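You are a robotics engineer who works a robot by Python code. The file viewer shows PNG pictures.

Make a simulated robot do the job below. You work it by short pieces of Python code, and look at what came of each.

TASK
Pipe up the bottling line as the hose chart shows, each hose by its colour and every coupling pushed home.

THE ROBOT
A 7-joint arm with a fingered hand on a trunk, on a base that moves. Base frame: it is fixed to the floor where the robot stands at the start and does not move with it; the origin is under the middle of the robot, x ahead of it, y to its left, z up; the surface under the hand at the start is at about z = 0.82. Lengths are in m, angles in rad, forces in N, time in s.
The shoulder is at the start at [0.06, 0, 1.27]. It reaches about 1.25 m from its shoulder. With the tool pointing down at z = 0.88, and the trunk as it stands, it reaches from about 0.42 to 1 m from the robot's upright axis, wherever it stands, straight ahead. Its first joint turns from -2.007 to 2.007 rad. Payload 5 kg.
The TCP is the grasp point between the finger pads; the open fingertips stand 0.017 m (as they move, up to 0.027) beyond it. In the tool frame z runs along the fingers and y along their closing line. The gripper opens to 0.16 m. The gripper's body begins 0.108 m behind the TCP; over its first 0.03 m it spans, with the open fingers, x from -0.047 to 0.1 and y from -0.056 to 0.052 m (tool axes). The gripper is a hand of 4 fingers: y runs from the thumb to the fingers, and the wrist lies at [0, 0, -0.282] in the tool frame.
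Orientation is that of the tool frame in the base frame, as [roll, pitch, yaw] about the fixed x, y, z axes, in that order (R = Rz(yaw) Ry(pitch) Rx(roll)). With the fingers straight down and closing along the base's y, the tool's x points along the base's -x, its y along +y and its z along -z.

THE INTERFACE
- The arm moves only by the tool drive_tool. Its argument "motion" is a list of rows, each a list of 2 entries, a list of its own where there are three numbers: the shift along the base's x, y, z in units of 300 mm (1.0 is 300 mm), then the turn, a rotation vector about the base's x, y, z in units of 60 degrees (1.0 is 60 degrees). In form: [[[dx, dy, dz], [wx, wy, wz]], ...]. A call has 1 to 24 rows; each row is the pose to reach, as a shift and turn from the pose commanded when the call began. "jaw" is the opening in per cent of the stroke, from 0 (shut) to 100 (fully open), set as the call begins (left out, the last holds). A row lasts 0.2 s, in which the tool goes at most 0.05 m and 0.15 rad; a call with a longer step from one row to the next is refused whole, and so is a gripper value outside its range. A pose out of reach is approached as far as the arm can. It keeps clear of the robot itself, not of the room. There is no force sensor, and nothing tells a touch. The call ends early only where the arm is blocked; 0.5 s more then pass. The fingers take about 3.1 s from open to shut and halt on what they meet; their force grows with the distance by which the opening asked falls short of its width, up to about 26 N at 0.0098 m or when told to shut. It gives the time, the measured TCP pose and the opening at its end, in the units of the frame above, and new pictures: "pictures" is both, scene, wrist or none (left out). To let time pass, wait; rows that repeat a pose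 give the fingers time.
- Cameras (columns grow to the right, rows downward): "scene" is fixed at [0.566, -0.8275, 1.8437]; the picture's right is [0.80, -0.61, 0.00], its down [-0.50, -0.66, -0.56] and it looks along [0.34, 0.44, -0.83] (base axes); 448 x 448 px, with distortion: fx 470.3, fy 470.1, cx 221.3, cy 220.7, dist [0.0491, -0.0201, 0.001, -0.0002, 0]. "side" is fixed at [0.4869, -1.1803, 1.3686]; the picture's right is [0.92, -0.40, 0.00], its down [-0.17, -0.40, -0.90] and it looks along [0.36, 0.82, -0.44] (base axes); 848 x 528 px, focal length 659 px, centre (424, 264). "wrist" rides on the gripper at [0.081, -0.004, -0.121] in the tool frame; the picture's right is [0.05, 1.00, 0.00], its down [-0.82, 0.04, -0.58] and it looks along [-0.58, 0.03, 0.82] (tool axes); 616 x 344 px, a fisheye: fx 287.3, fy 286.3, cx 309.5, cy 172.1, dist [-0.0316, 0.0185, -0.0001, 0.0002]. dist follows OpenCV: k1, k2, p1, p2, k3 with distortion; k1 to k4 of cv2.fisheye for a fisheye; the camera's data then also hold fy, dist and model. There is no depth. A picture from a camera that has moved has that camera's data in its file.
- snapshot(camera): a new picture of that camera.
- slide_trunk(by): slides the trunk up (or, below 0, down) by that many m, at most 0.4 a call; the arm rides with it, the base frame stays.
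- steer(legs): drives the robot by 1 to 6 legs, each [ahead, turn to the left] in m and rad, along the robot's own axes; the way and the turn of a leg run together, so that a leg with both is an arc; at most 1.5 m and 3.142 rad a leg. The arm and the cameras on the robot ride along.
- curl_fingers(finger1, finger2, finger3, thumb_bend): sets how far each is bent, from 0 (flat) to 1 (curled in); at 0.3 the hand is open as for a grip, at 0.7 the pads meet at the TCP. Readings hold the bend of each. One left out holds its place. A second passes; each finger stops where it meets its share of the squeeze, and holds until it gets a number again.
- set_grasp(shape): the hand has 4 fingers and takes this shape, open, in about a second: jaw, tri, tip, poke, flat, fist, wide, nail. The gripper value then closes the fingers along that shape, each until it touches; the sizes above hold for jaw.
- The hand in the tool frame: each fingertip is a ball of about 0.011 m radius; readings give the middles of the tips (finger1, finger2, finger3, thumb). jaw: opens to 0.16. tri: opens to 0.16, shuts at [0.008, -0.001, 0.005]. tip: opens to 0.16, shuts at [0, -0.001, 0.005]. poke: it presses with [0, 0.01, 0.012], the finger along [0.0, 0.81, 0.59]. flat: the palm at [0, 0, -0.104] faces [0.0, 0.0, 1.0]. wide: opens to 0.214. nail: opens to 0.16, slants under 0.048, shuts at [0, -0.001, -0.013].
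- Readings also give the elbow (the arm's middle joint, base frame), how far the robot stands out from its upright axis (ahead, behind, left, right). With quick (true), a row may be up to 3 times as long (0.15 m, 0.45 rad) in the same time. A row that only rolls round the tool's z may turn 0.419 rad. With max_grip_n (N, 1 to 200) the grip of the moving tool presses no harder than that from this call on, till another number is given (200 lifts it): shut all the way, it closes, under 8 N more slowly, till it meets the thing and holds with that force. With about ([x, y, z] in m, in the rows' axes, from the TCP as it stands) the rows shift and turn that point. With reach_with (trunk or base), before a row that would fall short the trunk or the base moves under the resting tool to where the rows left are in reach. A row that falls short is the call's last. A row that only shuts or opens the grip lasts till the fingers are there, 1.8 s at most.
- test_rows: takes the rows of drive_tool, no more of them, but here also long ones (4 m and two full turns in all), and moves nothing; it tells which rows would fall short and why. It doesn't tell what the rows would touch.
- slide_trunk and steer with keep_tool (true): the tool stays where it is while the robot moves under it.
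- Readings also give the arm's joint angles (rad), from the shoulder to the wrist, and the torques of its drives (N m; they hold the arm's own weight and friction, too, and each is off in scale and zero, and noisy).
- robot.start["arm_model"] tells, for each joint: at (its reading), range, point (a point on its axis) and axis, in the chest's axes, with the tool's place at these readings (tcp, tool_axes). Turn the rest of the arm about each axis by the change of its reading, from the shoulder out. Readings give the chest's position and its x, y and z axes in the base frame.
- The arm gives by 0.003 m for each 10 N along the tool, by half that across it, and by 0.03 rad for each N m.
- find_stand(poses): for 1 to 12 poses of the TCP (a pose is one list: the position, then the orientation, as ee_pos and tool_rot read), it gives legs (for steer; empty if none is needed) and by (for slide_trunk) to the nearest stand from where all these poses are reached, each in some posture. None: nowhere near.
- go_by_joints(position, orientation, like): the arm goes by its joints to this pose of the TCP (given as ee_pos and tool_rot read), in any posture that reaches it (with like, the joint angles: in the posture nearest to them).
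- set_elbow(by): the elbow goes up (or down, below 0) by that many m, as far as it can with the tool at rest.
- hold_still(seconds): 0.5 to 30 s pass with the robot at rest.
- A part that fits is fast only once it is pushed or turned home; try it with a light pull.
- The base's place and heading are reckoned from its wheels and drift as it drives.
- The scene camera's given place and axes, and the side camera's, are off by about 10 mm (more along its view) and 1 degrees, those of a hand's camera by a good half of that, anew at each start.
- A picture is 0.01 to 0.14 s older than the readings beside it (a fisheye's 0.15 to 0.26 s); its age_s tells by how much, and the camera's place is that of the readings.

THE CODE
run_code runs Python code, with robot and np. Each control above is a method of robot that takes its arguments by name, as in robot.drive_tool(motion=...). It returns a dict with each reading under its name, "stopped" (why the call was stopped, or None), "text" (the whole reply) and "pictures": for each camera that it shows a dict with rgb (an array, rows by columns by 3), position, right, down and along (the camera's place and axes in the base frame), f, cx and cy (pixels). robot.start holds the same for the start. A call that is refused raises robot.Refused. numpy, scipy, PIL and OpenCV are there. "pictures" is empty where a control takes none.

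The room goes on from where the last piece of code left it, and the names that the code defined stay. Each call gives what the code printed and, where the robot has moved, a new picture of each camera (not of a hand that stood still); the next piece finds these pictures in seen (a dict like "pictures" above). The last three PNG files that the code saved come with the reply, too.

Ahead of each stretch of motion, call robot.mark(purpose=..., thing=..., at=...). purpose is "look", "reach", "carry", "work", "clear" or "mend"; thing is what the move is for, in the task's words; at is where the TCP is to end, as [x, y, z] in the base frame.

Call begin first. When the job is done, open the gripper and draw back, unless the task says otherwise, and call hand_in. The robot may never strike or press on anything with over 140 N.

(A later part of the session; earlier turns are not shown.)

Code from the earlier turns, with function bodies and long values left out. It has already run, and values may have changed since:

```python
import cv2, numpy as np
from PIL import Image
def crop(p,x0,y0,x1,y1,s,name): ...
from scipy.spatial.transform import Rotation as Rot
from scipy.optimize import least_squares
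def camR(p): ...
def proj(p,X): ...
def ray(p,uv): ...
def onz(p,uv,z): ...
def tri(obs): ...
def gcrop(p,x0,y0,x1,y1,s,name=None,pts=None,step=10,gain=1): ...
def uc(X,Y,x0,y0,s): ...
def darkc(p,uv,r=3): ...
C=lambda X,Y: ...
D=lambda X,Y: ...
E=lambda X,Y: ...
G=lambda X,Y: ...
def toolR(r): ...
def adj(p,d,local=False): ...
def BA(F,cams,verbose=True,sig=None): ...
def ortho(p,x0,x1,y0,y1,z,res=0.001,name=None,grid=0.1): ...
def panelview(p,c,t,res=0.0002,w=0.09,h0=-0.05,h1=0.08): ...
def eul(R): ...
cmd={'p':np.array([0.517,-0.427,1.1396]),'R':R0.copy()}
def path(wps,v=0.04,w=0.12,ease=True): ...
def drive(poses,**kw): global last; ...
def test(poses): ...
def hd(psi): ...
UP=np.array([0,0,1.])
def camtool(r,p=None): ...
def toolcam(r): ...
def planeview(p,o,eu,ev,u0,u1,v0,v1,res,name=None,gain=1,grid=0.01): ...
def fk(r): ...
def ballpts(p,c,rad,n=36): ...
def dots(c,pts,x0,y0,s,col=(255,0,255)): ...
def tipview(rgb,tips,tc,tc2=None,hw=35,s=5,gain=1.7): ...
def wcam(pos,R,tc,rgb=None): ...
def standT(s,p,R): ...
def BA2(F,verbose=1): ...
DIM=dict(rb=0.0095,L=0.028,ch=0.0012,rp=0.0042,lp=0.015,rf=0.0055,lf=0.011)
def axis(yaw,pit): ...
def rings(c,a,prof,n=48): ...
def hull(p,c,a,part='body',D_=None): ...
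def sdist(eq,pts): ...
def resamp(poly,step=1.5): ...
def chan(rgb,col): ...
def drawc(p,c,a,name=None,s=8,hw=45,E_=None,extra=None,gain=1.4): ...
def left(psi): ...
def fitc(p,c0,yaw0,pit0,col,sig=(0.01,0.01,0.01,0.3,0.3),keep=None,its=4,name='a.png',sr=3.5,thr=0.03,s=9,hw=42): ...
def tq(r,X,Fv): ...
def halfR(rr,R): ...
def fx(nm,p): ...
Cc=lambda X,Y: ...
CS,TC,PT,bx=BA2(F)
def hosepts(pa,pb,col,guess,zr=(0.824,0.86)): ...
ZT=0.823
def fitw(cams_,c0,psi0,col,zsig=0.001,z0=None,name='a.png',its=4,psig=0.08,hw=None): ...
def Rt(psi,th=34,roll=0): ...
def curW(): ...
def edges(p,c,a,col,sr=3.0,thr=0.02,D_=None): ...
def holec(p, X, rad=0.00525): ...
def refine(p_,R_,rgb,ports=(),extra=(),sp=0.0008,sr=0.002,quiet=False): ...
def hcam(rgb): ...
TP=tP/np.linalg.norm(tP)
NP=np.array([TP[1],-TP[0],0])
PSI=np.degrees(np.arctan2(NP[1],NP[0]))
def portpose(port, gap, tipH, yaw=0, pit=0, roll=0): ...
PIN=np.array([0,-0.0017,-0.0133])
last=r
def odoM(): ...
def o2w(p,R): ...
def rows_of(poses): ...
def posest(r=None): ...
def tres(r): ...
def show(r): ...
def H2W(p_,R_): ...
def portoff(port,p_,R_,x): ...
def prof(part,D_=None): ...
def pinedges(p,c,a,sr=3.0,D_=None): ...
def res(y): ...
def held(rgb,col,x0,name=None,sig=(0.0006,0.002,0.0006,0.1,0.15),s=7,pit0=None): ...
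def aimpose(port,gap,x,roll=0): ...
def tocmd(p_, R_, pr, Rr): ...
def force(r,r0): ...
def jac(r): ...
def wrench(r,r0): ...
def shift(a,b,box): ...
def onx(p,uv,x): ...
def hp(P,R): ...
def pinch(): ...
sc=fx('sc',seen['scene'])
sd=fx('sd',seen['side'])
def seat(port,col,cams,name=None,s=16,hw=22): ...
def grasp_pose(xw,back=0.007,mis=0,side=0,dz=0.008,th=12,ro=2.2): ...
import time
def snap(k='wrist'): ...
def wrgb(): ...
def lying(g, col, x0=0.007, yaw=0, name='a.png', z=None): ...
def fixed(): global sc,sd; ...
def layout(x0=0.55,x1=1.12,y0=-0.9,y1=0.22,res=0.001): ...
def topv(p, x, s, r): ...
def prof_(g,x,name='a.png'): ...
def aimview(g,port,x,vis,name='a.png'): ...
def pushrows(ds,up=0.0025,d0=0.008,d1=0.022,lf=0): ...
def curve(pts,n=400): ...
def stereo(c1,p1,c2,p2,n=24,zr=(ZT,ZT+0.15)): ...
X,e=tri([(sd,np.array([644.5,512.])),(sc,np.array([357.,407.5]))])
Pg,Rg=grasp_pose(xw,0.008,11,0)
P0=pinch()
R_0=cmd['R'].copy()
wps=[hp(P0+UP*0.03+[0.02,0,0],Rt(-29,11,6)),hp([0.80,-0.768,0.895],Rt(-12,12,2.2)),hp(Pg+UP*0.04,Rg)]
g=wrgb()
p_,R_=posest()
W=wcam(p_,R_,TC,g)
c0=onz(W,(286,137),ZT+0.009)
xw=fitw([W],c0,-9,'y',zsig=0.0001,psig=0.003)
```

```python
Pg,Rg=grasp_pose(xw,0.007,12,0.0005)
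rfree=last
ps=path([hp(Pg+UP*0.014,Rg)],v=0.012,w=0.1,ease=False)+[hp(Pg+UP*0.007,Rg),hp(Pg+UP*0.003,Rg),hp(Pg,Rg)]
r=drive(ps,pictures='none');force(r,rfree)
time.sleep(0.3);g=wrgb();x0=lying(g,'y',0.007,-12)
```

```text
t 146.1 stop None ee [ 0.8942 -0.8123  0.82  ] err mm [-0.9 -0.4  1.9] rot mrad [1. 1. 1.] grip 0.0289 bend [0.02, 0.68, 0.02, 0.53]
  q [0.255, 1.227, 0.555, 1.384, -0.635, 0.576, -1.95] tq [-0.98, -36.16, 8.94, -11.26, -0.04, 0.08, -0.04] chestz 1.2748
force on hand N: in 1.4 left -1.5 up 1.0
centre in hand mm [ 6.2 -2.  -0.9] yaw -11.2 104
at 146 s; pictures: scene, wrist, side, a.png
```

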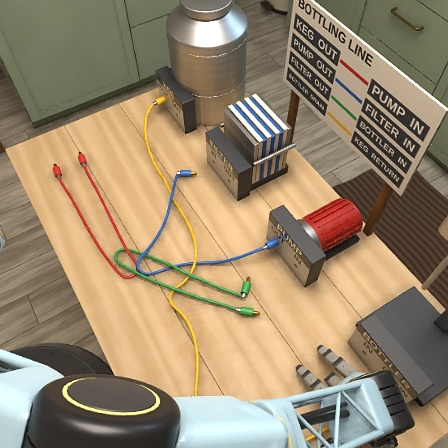

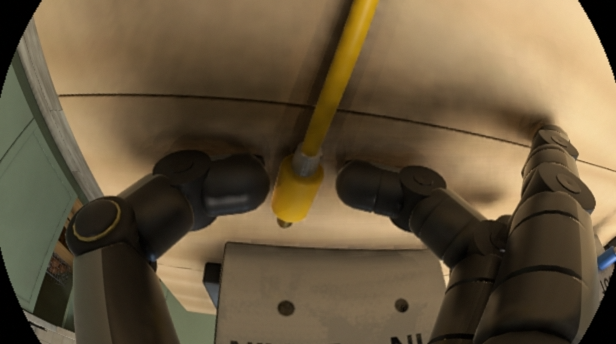

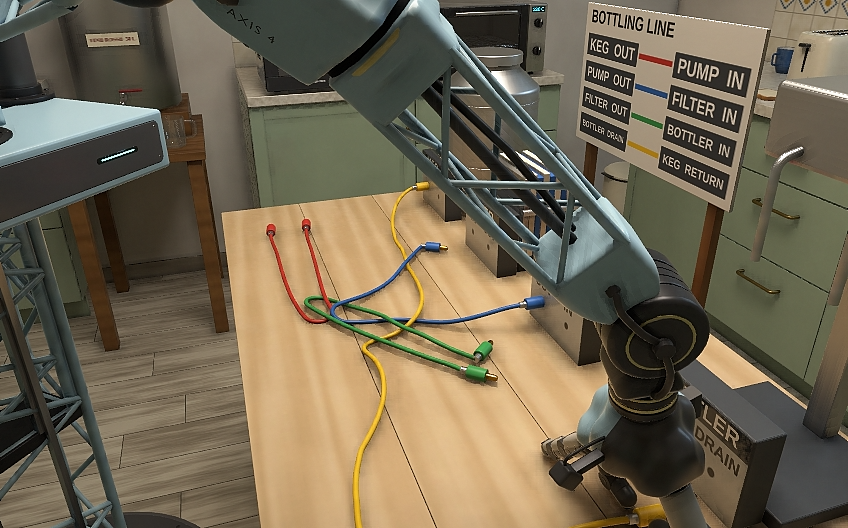

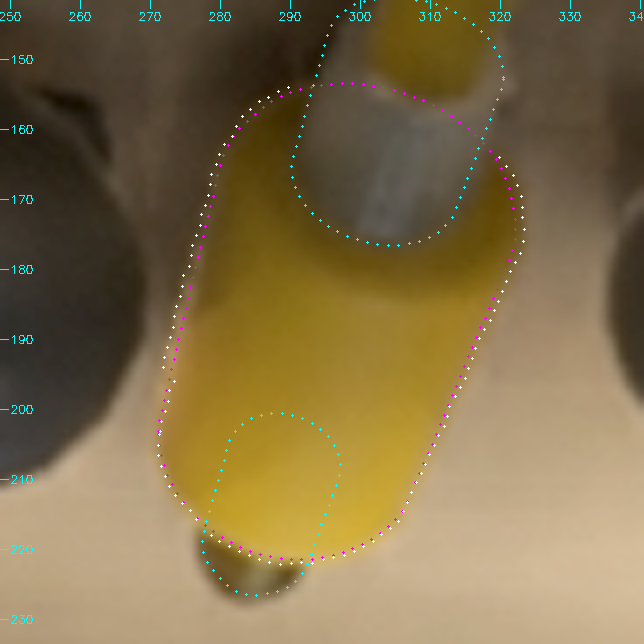

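```python
Pg=pinch()-hd(-11)*0.0015
r=drive([hp(Pg,Rg)]*5,jaw=0,pictures='none')
time.sleep(0.2);g=wrgb();x1=lying(g,'y',0.006,-10,name='b.png')
robot.mark(purpose='carry',thing='yellow coupling to BOTTLER DRAIN',at=(PT['bot_drain']-NP*0.055).tolist())
r=drive([hp(Pg+UP*z+NP*b,Rg) for z,b in((0.003,0),(0.006,0),(0.011,0.001),(0.017,0.003),(0.024,0.007),(0.030,0.012),(0.034,0.017))],pictures='none')
time.sleep(0.3);g=wrgb();xh,tip,im=held(g,'y',x1,name='a.png')
```

```text
t 147.6 stop None ee [ 0.8936 -0.8107  0.82  ] err mm [-0.1  0.9  1.9] rot mrad [14.  5.  2.] grip 0.0125 bend [0.08, 0.73, 0.15, 0.56]
  q [0.262, 1.232, 0.565, 1.379, -0.628, 0.592, -1.96] tq [0.98, -36.26, 8.47, -14.49, -0.32, -1.0, -0.33] chestz 1.2748
centre in hand mm [10.1 -2.6 -0.9] yaw -5.6 73
t 149.4 stop None ee [ 0.9103 -0.813   0.8514] err mm [-0.3  0.4 -0.7] rot mrad [3. 2. 3.] grip 0.0124 bend [0.19, 0.73, 0.28, 0.56]
  q [0.246, 1.199, 0.576, 1.363, -0.618, 0.627, -1.951] tq [-1.18, -38.91, 9.88, -15.08, -0.02, -0.42, 0.04] chestz 1.2748
held centre [ 6.5 -1.6  0. ] yaw,pitch [-6.9  0.6] tip [35.3 -5.   0.3] n 48 20
at 150 s; pictures: scene, wrist, side, b.png, a.png
```

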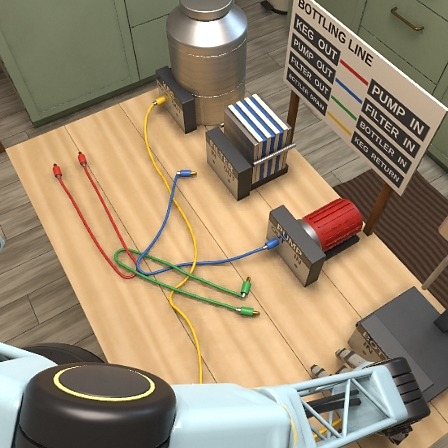

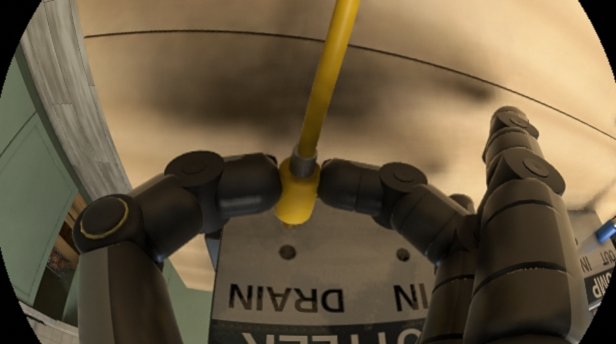

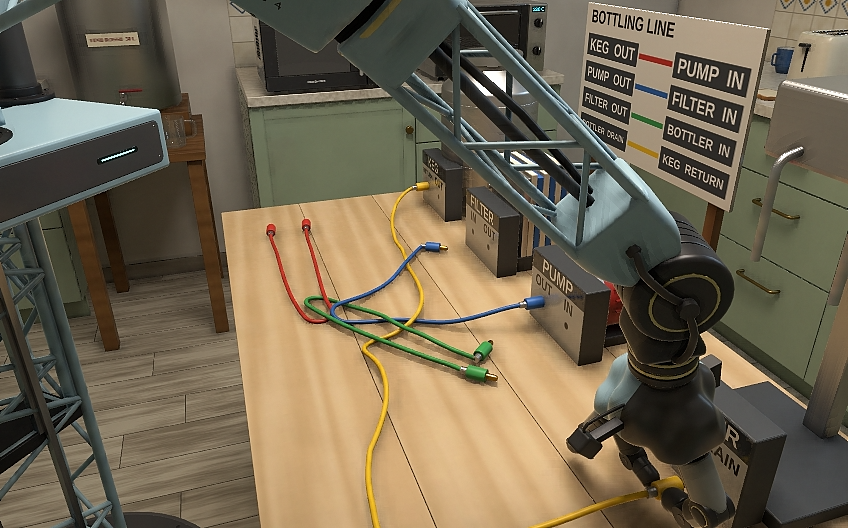

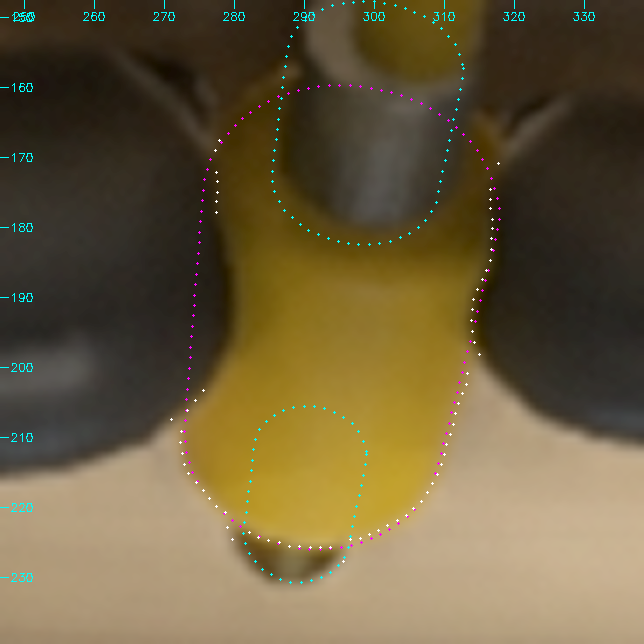

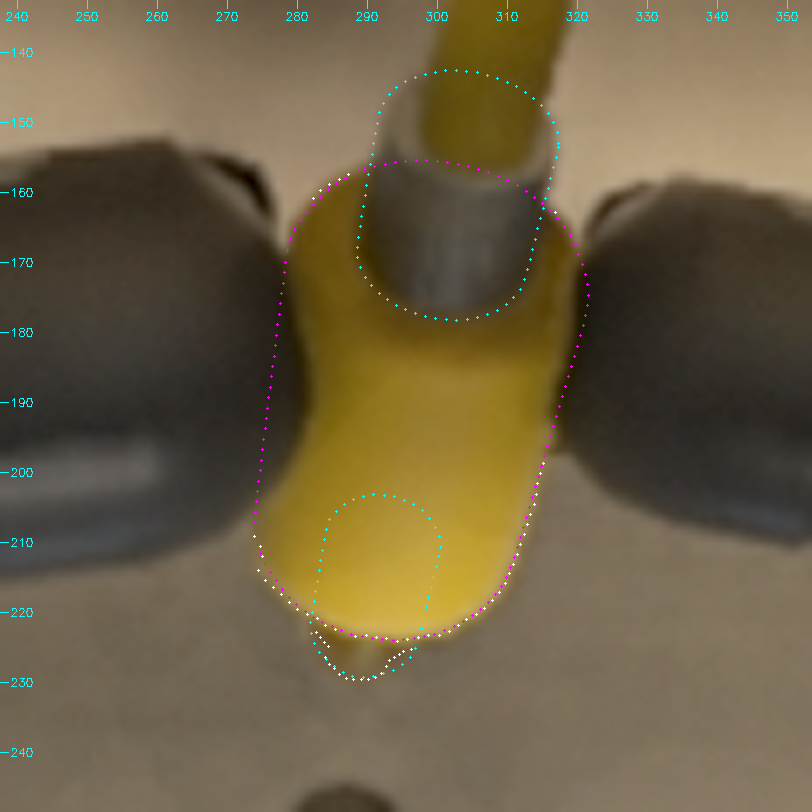

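```python
r=robot.curl_fingers(finger3=0);last=r;show(r);print(r['shape'],r['fingertips'])
time.sleep(0.3);g=wrgb();xh,tip,im=held(g,'y',xh,name='a.png')
p_,R_=posest();pr,Rr=refine(p_,R_,g,['bot_drain','bot_in']);portoff('bot_drain',pr,Rr,xh)
```

```text
t 150.4 stop None ee [ 0.9105 -0.8129  0.8515] err mm [-0.1  0.5 -0.6] rot mrad [3. 2. 3.] grip 0.113 bend [0.19, 0.73, 0.02, 0.56]
  q [0.246, 1.199, 0.576, 1.363, -0.618, 0.625, -1.95] tq [-0.89, -38.03, 9.67, -14.78, 0.03, -0.33, -0.16] chestz 1.2748
fingers [[0.0303, 0.1021, 0.002], [-0.0003, 0.0152, -0.0116], [-0.0295, 0.1254, -0.0149], [0.0006, -0.0208, -0.0148]]
held centre [ 6.  -1.6  0.4] yaw,pitch [-6.7  0.5] tip [34.8 -5.   0.6] n 49 19
bot_drain seen off mm (left,up) -0.5 -0.4 dia 10.3
bot_in seen off mm (left,up) 0.3 -0.2 dia 10.3
pose corr [ 1.3  0.4 -0.3 -0.9  0.3 -0.1] res [ 0.8  0.4 -0.9 -0.4]
tip - port: in -27.8 left -1.6 up -1.5 mm; axis yaw -0.0 pitch 0.4
at 150 s; pictures: scene, wrist, side, a.png
```

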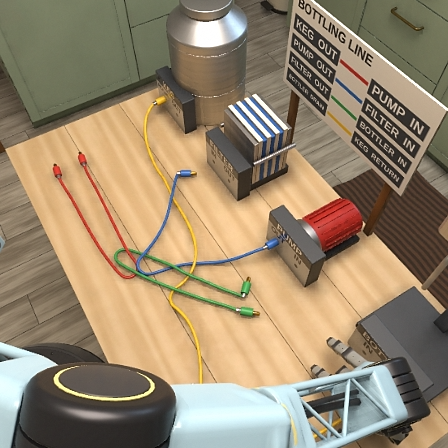

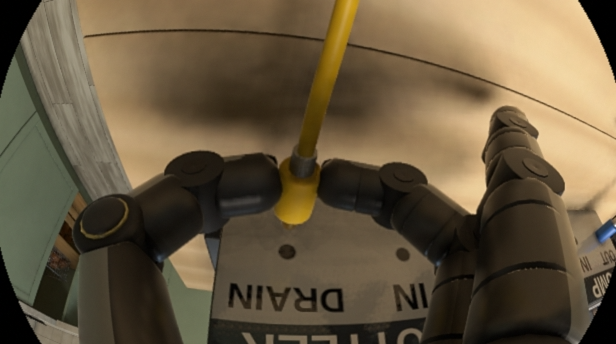

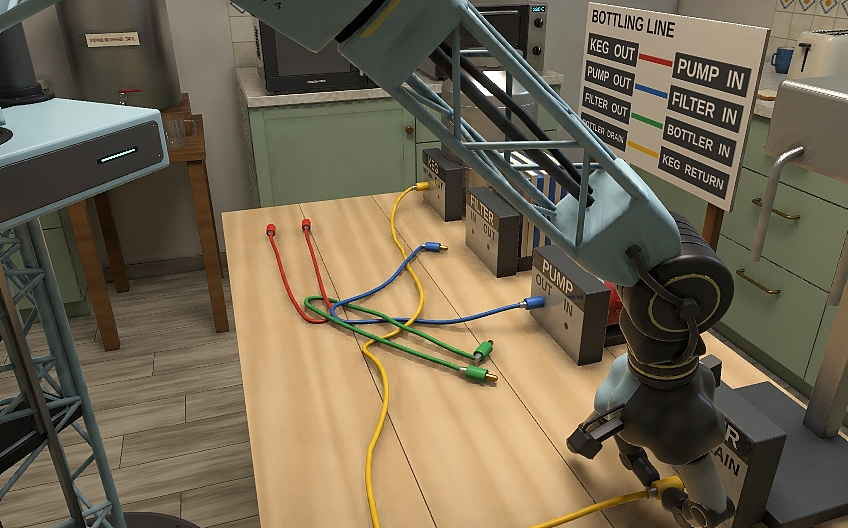

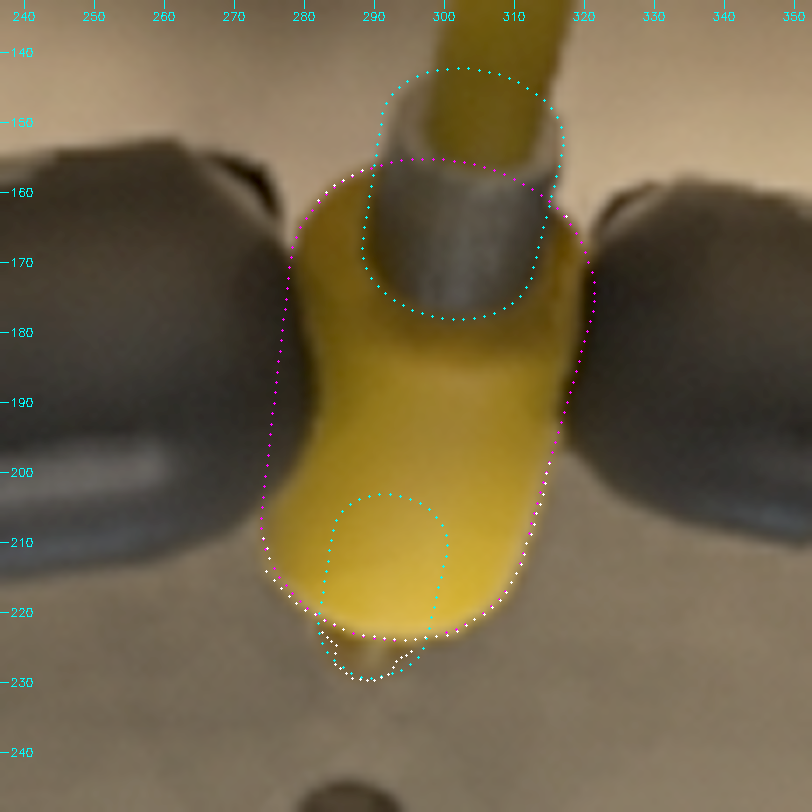

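```python
xh=np.array([0.0062,-0.0016,0.0002,np.radians(-6.8),np.radians(0.3)])
pr,Rr=refine(p_,R_,g,['bot_drain']);vis=pr-p_
def aim2(port,gap,x,extra=0):
    # as aimpose, with the hand turned `extra` degrees further left about the pin's tip
    a=axis(x[3],x[4]);tip=x[:3]+a*(DIM['L']/2+DIM['lp'])
    return portpose(port,gap,tip,np.degrees(x[3])-extra,np.degrees(x[4]),0)
pa,Ra=aim2('bot_drain',0.003,xh,1.5);pc,Rc=tocmd(pa,Ra,pr,Rr)
robot.mark(purpose='work',thing='yellow coupling into BOTTLER DRAIN',at=aimpose('bot_drain',-0.0145,xh)[0].tolist())
r=drive(path([(pc,Rc)],v=0.007,w=0.03),pictures='none');rfree=r
time.sleep(0.4);g=wrgb();p_,R_=posest();portoff('bot_drain',p_+vis,R_,xh);aimview(g,'bot_drain',xh,vis)
```

```text
bot_drain seen off mm (left,up) -0.5 -0.4 dia 10.3
pose corr [ 0.2  0.5  0.3 -0.1 -0.1  0.2] res [0.1 0.1]
t 151.8 stop None ee [ 0.9361 -0.8155  0.8541] err mm [-0.  -0.1  0.8] rot mrad [-2.  4. -5.] grip 0.113 bend [0.19, 0.73, 0.0, 0.56]
  q [0.213, 1.227, 0.588, 1.285, -0.616, 0.677, -1.974] tq [-0.36, -39.97, 8.95, -15.38, -0.02, -0.43, -0.14] chestz 1.2748
tip - port: in -2.9 left -0.7 up 1.3 mm; axis yaw 1.2 pitch -0.1
at 152 s; pictures: scene, wrist, side, a.png
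```

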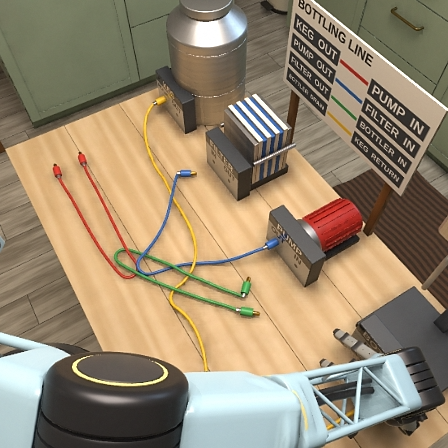

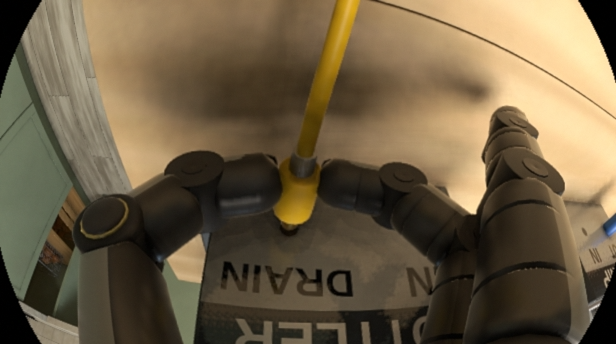

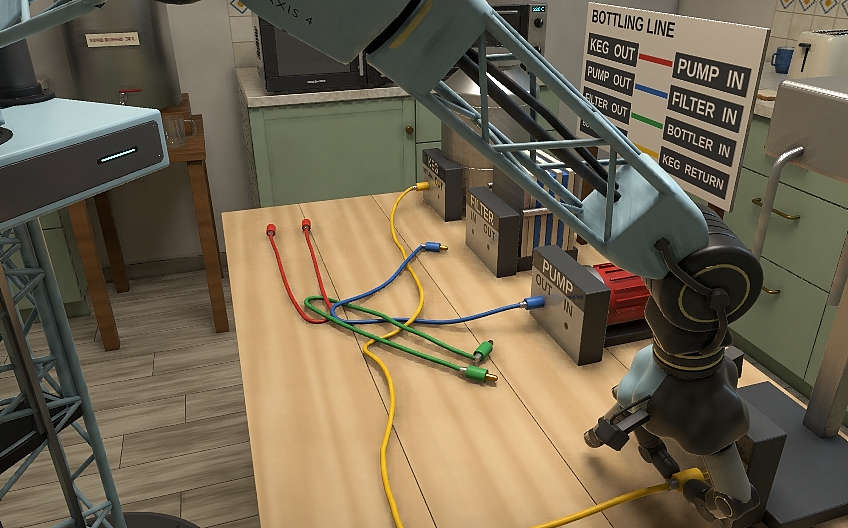

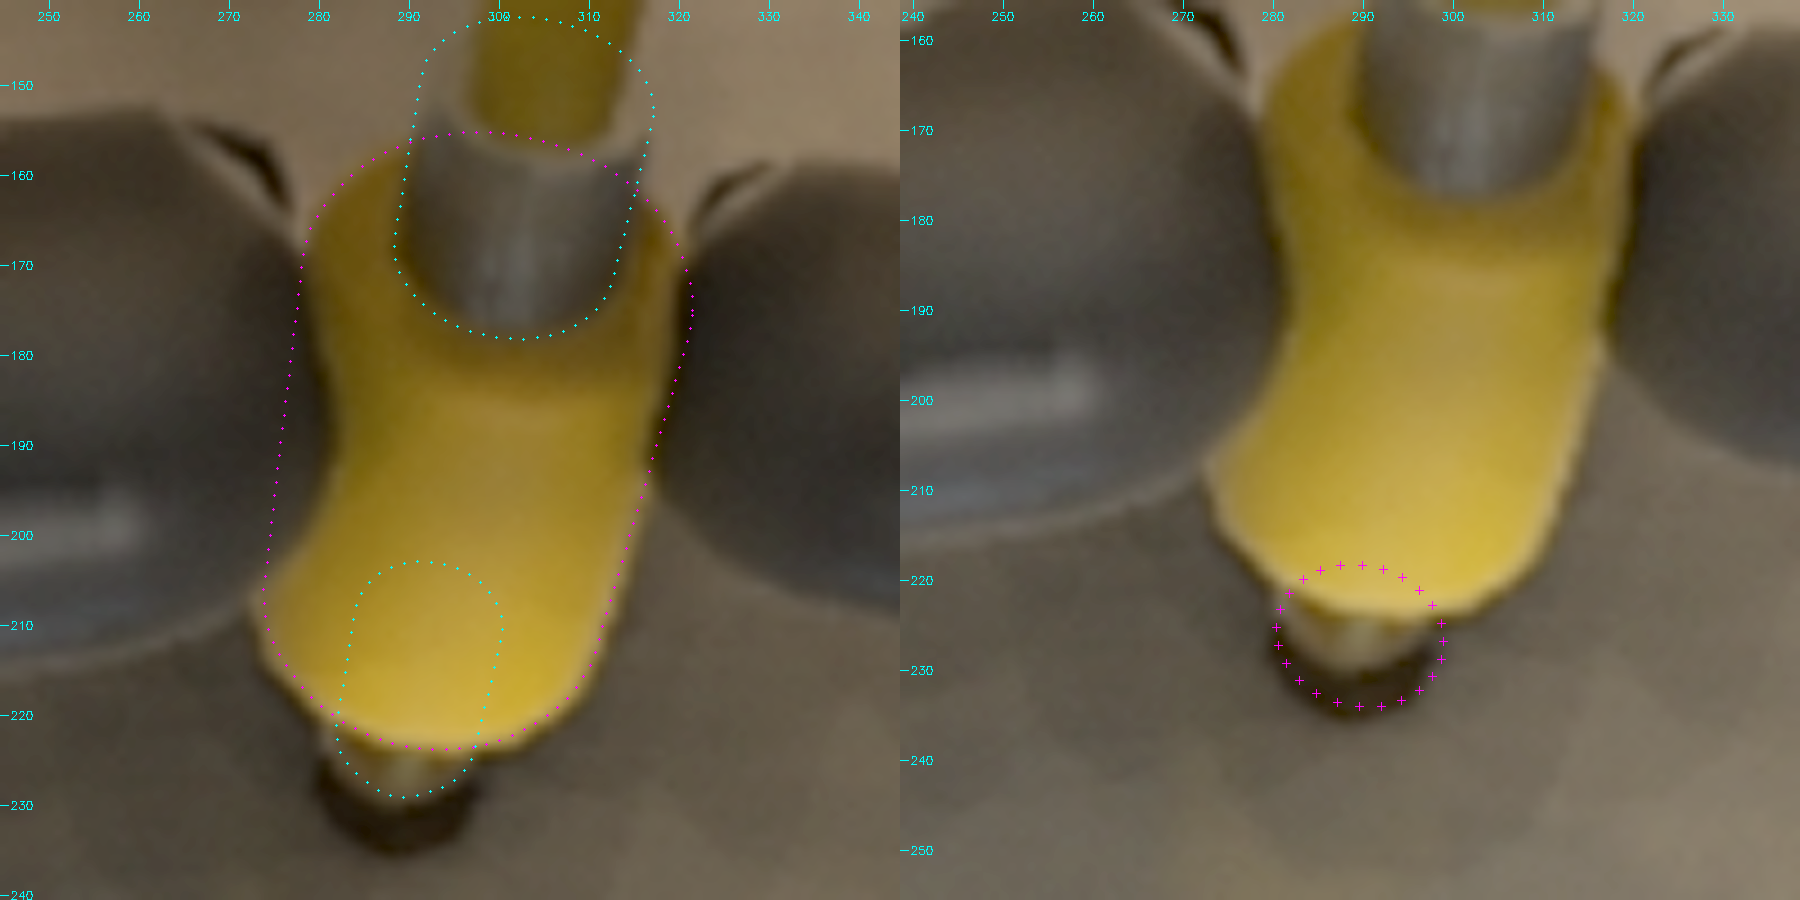

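```python
PA,RA=pinch(),cmd['R'].copy()
def pr_(d,lf=0,up=0,yaw=0): return hp(PA+NP*d+TP*lf+UP*up,Rot.from_euler('z',yaw,degrees=True).as_matrix()@RA)
r=drive([pr_(0.004),pr_(0.008,0.0002,0,0.3),pr_(0.012,0.0006,0.0003,1.3),pr_(0.016,0.001,0.0006,2.2),pr_(0.019,0.001,0.0008,2.5),pr_(0.022,0.001,0.001,2.5)],pictures='none');wrench(r,rfree)
time.sleep(0.3);g=wrgb();p_,R_=posest();portoff('bot_drain',p_+vis,R_,xh);aimview(g,'bot_drain',xh,vis);fixed();gcrop(sd,570,340,800,528,5,'b.png',gain=1.5);gcrop(sc,300,300,448,448,7,'c.png',gain=1.5);
```

```text
t 153.1 stop None ee [ 0.9524 -0.8178  0.8558] err mm [-5.6 -1.1  1.5] rot mrad [-2.  7. -3.] grip 0.1128 bend [0.19, 0.73, 0.0, 0.56]
  q [0.195, 1.257, 0.607, 1.216, -0.616, 0.726, -2.026] tq [-5.25, -40.15, 14.02, -18.67, 0.51, -3.99, -0.18] chestz 1.2743
F(in,left,up) [-13.6   1.3   5.1] M about pinch [-0.31  0.39 -0.07] d [-4.9  0.5  5.  -3.1  0.5 -3.6 -0. ]
tip - port: in 13.7 left 0.3 up 2.9 mm; axis yaw 3.8 pitch -0.2
at 153 s; pictures: scene, wrist, side, a.png, b.png, c.png
```

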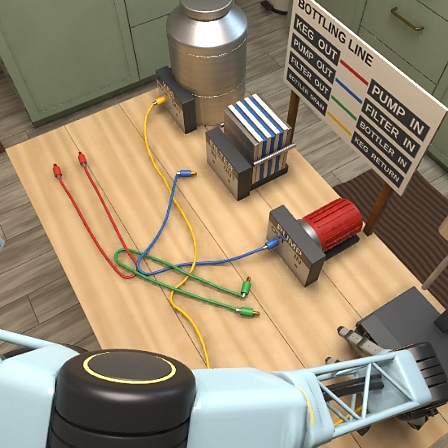

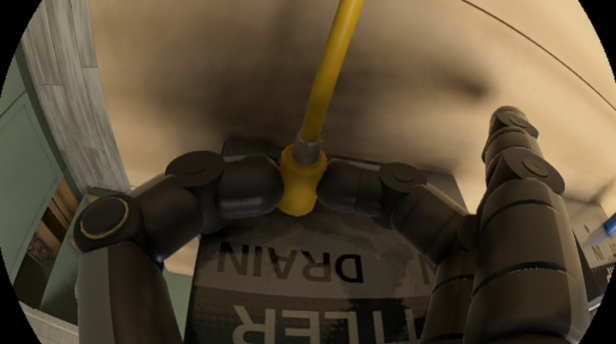

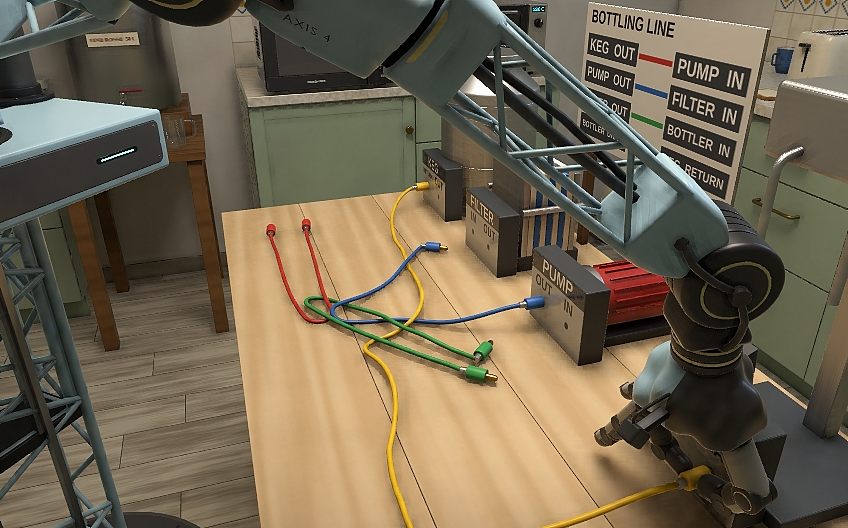

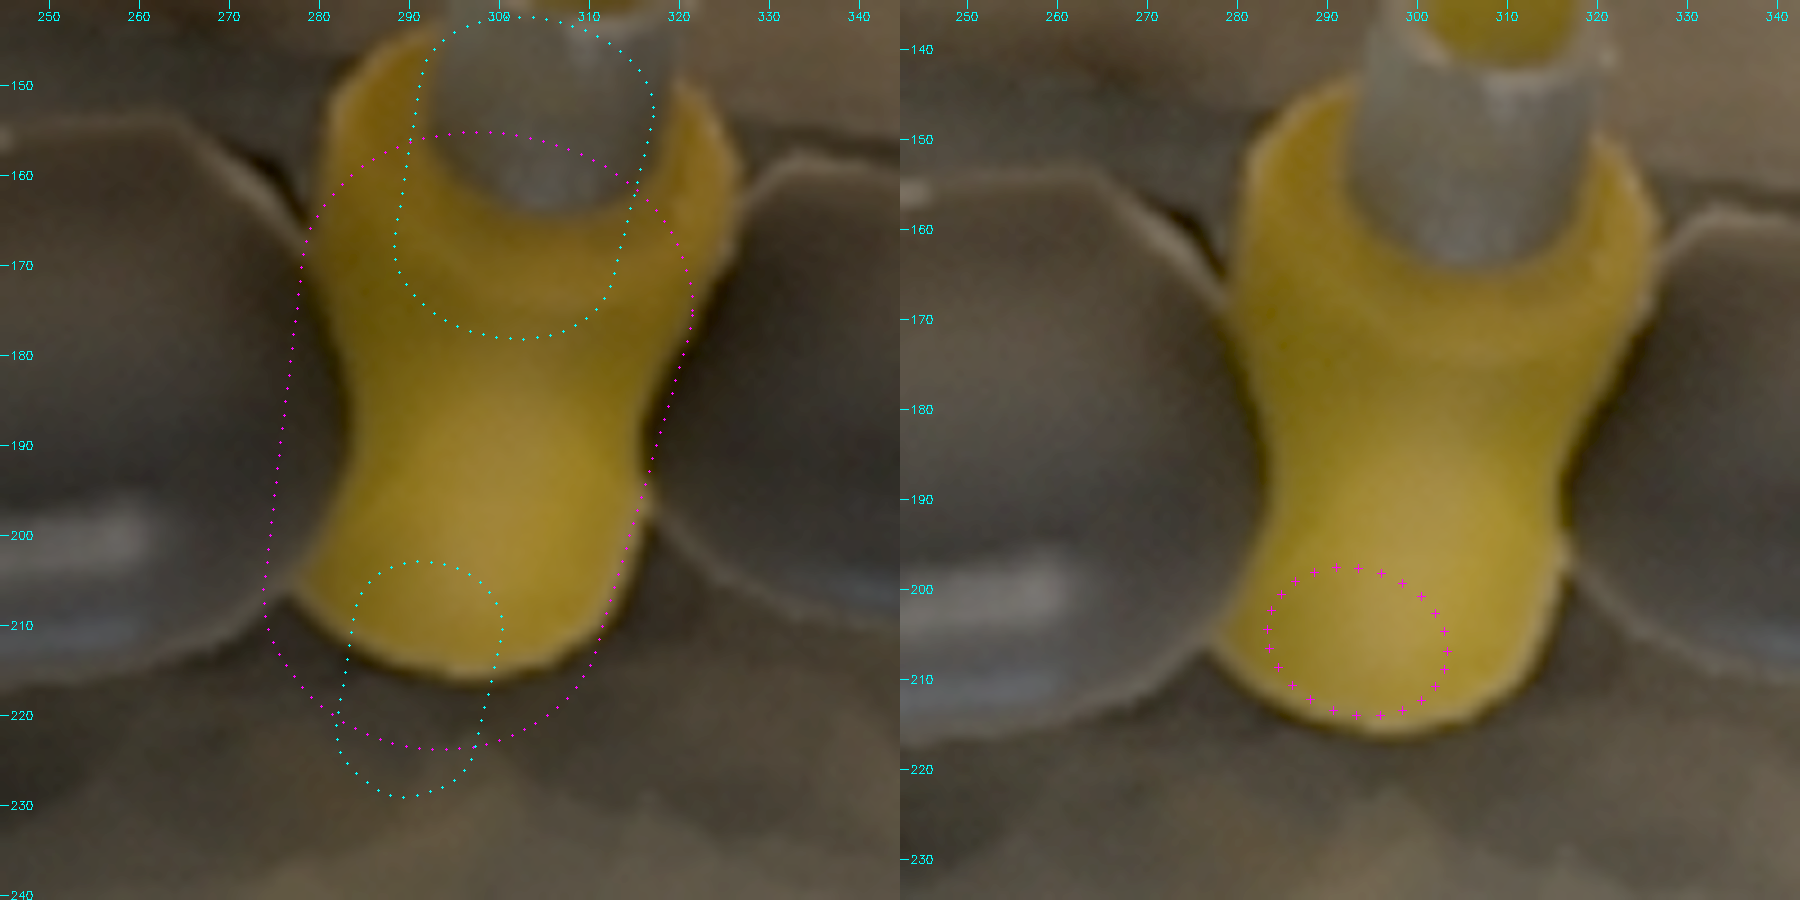

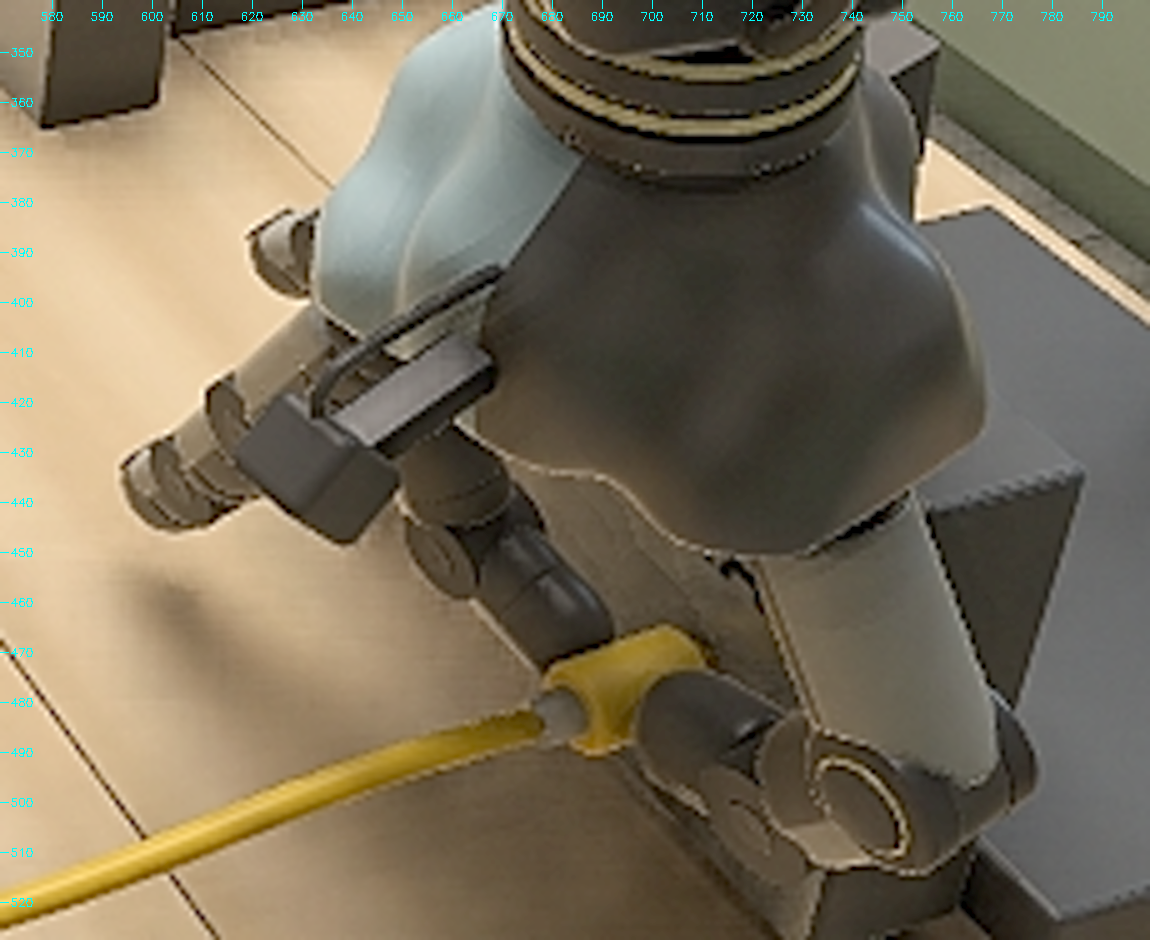

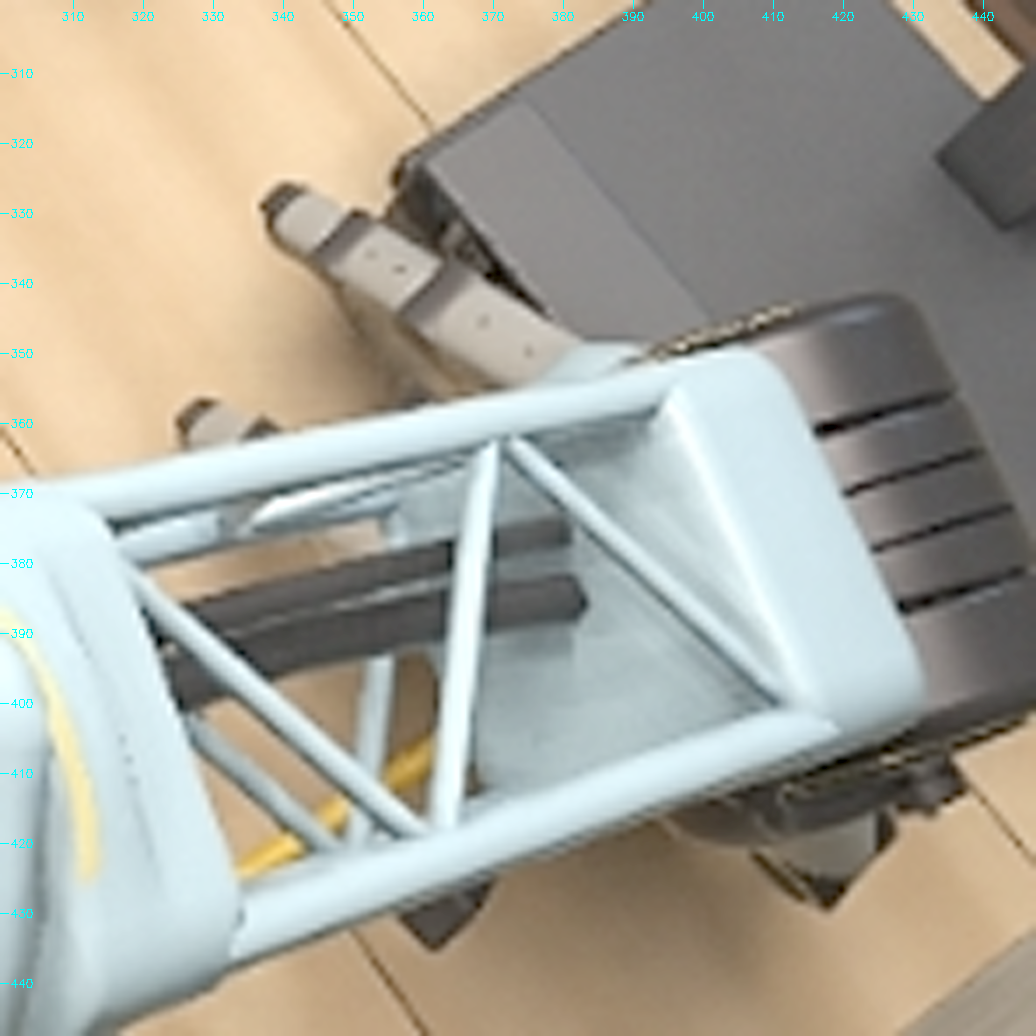

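```python
robot.mark(purpose='mend',thing='yellow coupling half in BOTTLER DRAIN: regrip behind its shoulder',at=pr_(-0.008,0.001,0.001,0)[0].tolist())
drive([pr_(0.0165,0.0005,0.0012,2.5)],pictures='none')
drive([pr_(0.0165,0.0005,0.0012,2.5)],jaw=15,pictures='none')
time.sleep(0.2);g0=wrgb()
r=drive([pr_(0.012,0.0007,0.001,2.2),pr_(0.003,0.0009,0.0007,1.5),pr_(-0.005,0.001,0.0005,0.5),pr_(-0.008,0.001,0.0005,0)],pictures='none');rfree=r
time.sleep(0.3);g=wrgb();p_,R_=posest();fixed()
Image.fromarray(np.hstack([gcrop({'rgb':g0},220,110,380,270,5,gain=1.4),gcrop({'rgb':g},220,110,380,270,5,gain=1.4)])).save('a.png');seat('bot_drain','y',[sd],'b.png',s=7,hw=40);
```

```text
t 153.6 stop None ee [ 0.9519 -0.8173  0.8562] err mm [-0.6 -0.7  1.7] rot mrad [-3.  4. -3.] grip 0.1129 bend [0.19, 0.73, 0.0, 0.56]
  q [0.201, 1.251, 0.607, 1.227, -0.618, 0.717, -2.025] tq [-1.82, -36.86, 9.83, -14.92, 0.09, 0.58, -0.17] chestz 1.2758
t 155.1 stop None ee [ 0.9511 -0.8165  0.8537] err mm [-1.4  0.1 -0.8] rot mrad [-2.  5. -4.] grip 0.0242 bend [0.04, 0.7, 0.02, 0.54]
  q [0.199, 1.253, 0.607, 1.227, -0.618, 0.721, -2.026] tq [-0.31, -39.41, 10.1, -15.84, 0.14, -0.28, -0.18] chestz 1.2758
t 156.3 stop None ee [ 0.9284 -0.8127  0.8535] err mm [ 0.1  0.9 -0.3] rot mrad [3. 0. 1.] grip 0.0242 bend [0.02, 0.7, 0.02, 0.54]
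  q [0.229, 1.218, 0.59, 1.314, -0.616, 0.661, -1.981] tq [0.58, -38.99, 9.23, -15.06, 0.02, -0.27, -0.16] chestz 1.2758
at 156 s; pictures: scene, wrist, side, a.png, b.png
```

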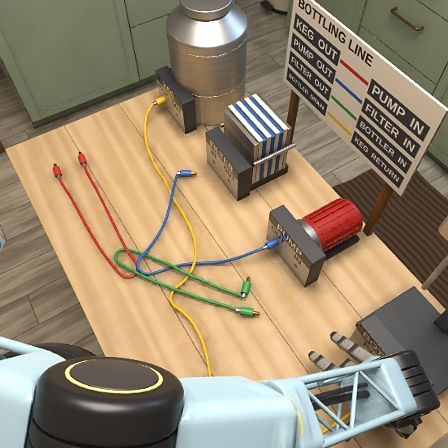

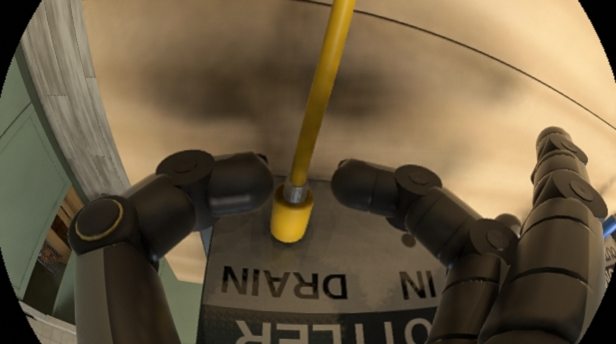

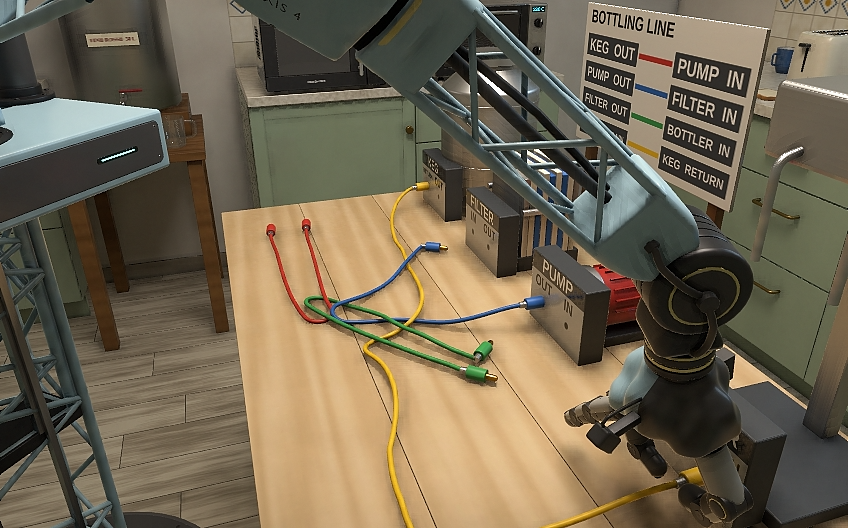

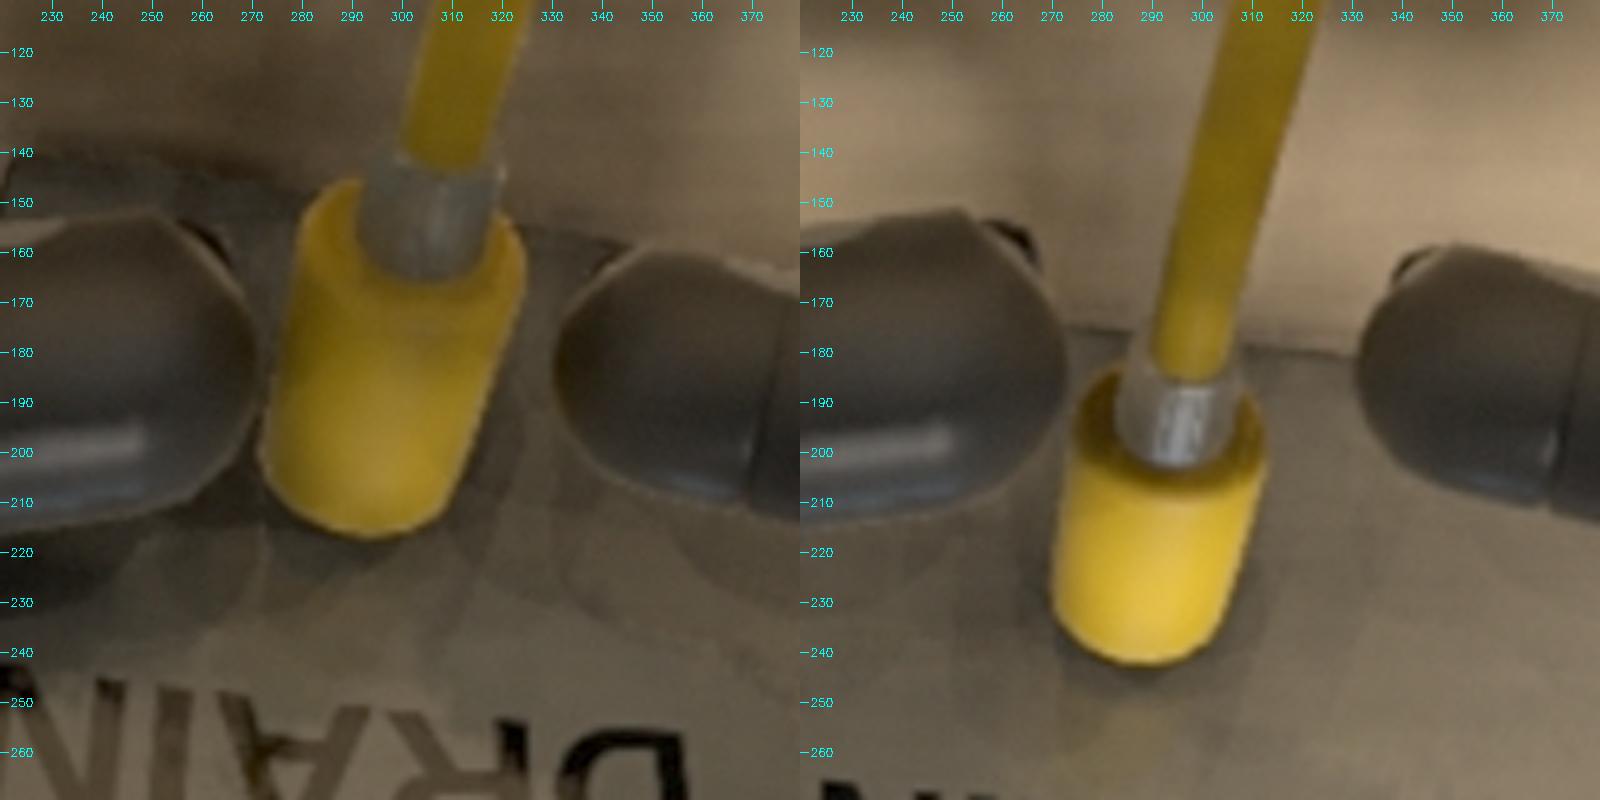

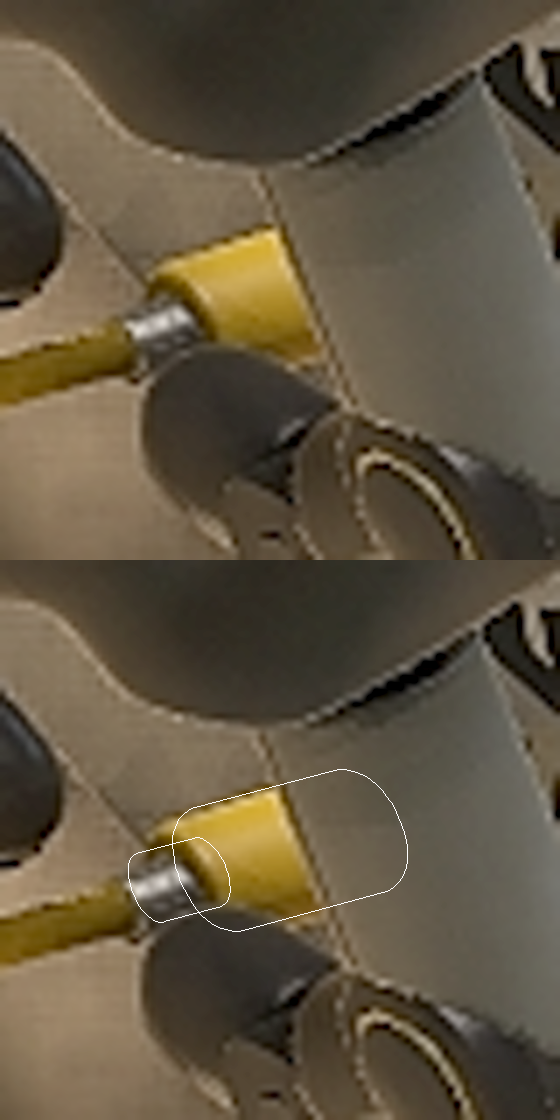

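```python
def inport(g,port,col,vis,gap0=0.0,name='a.png',zfree=0.0004):
    p_,R_=posest();W=wcam(p_+vis,R_,TC,g);x=np.array([gap0,0,0,0,0.]);x0=x.copy()
    def ca(x): return PT[port]-NP*(DIM['L']/2+x[0])+TP*x[1]+UP*x[2],axis(np.radians(PSI)+x[3],x[4])
    for it in range(5):
        E_=edges(W,*ca(x),col,sr=5 if it<2 else 2.2,thr=0.03)
        def res(x):
            d=sdist(hull(W,*ca(x))[1],E_)/0.7;return np.r_[np.sign(d)*np.sqrt(2*(np.sqrt(1+d*d)-1)),x[2]/zfree*3,x[4]/0.01*3]
        x=least_squares(res,x,x_scale=[.001,.001,.001,.02,.02]).x
    c,a=ca(x);o,M=H2W(p_+vis,R_)
    print('gap %.1f left %.1f up %.1f yaw %.1f pit %.1f'%(*(x[:3]*1e3),*np.degrees(x[3:])),'| centre from pinch (in,left,up)',(np.array([NP,TP,UP])@(c-o)*1e3).round(1),len(E_))
    drawc(W,c,a,name,s=8,hw=46,E_=E_);return x
inport(g,'bot_drain','y',vis,0.006);inport(g,'bot_drain','y',vis,0.006,zfree=0.005,name='b.png');
```

```text
gap 6.3 left 0.6 up 0.2 yaw 1.0 pit 0.2 | centre from pinch (in,left,up) [25.4 -0.8 -0.3] 89
gap 8.5 left 0.4 up 1.6 yaw 1.1 pit 0.0 | centre from pinch (in,left,up) [23.2 -1.   1.1] 92
at 156 s; pictures: a.png, b.png
```

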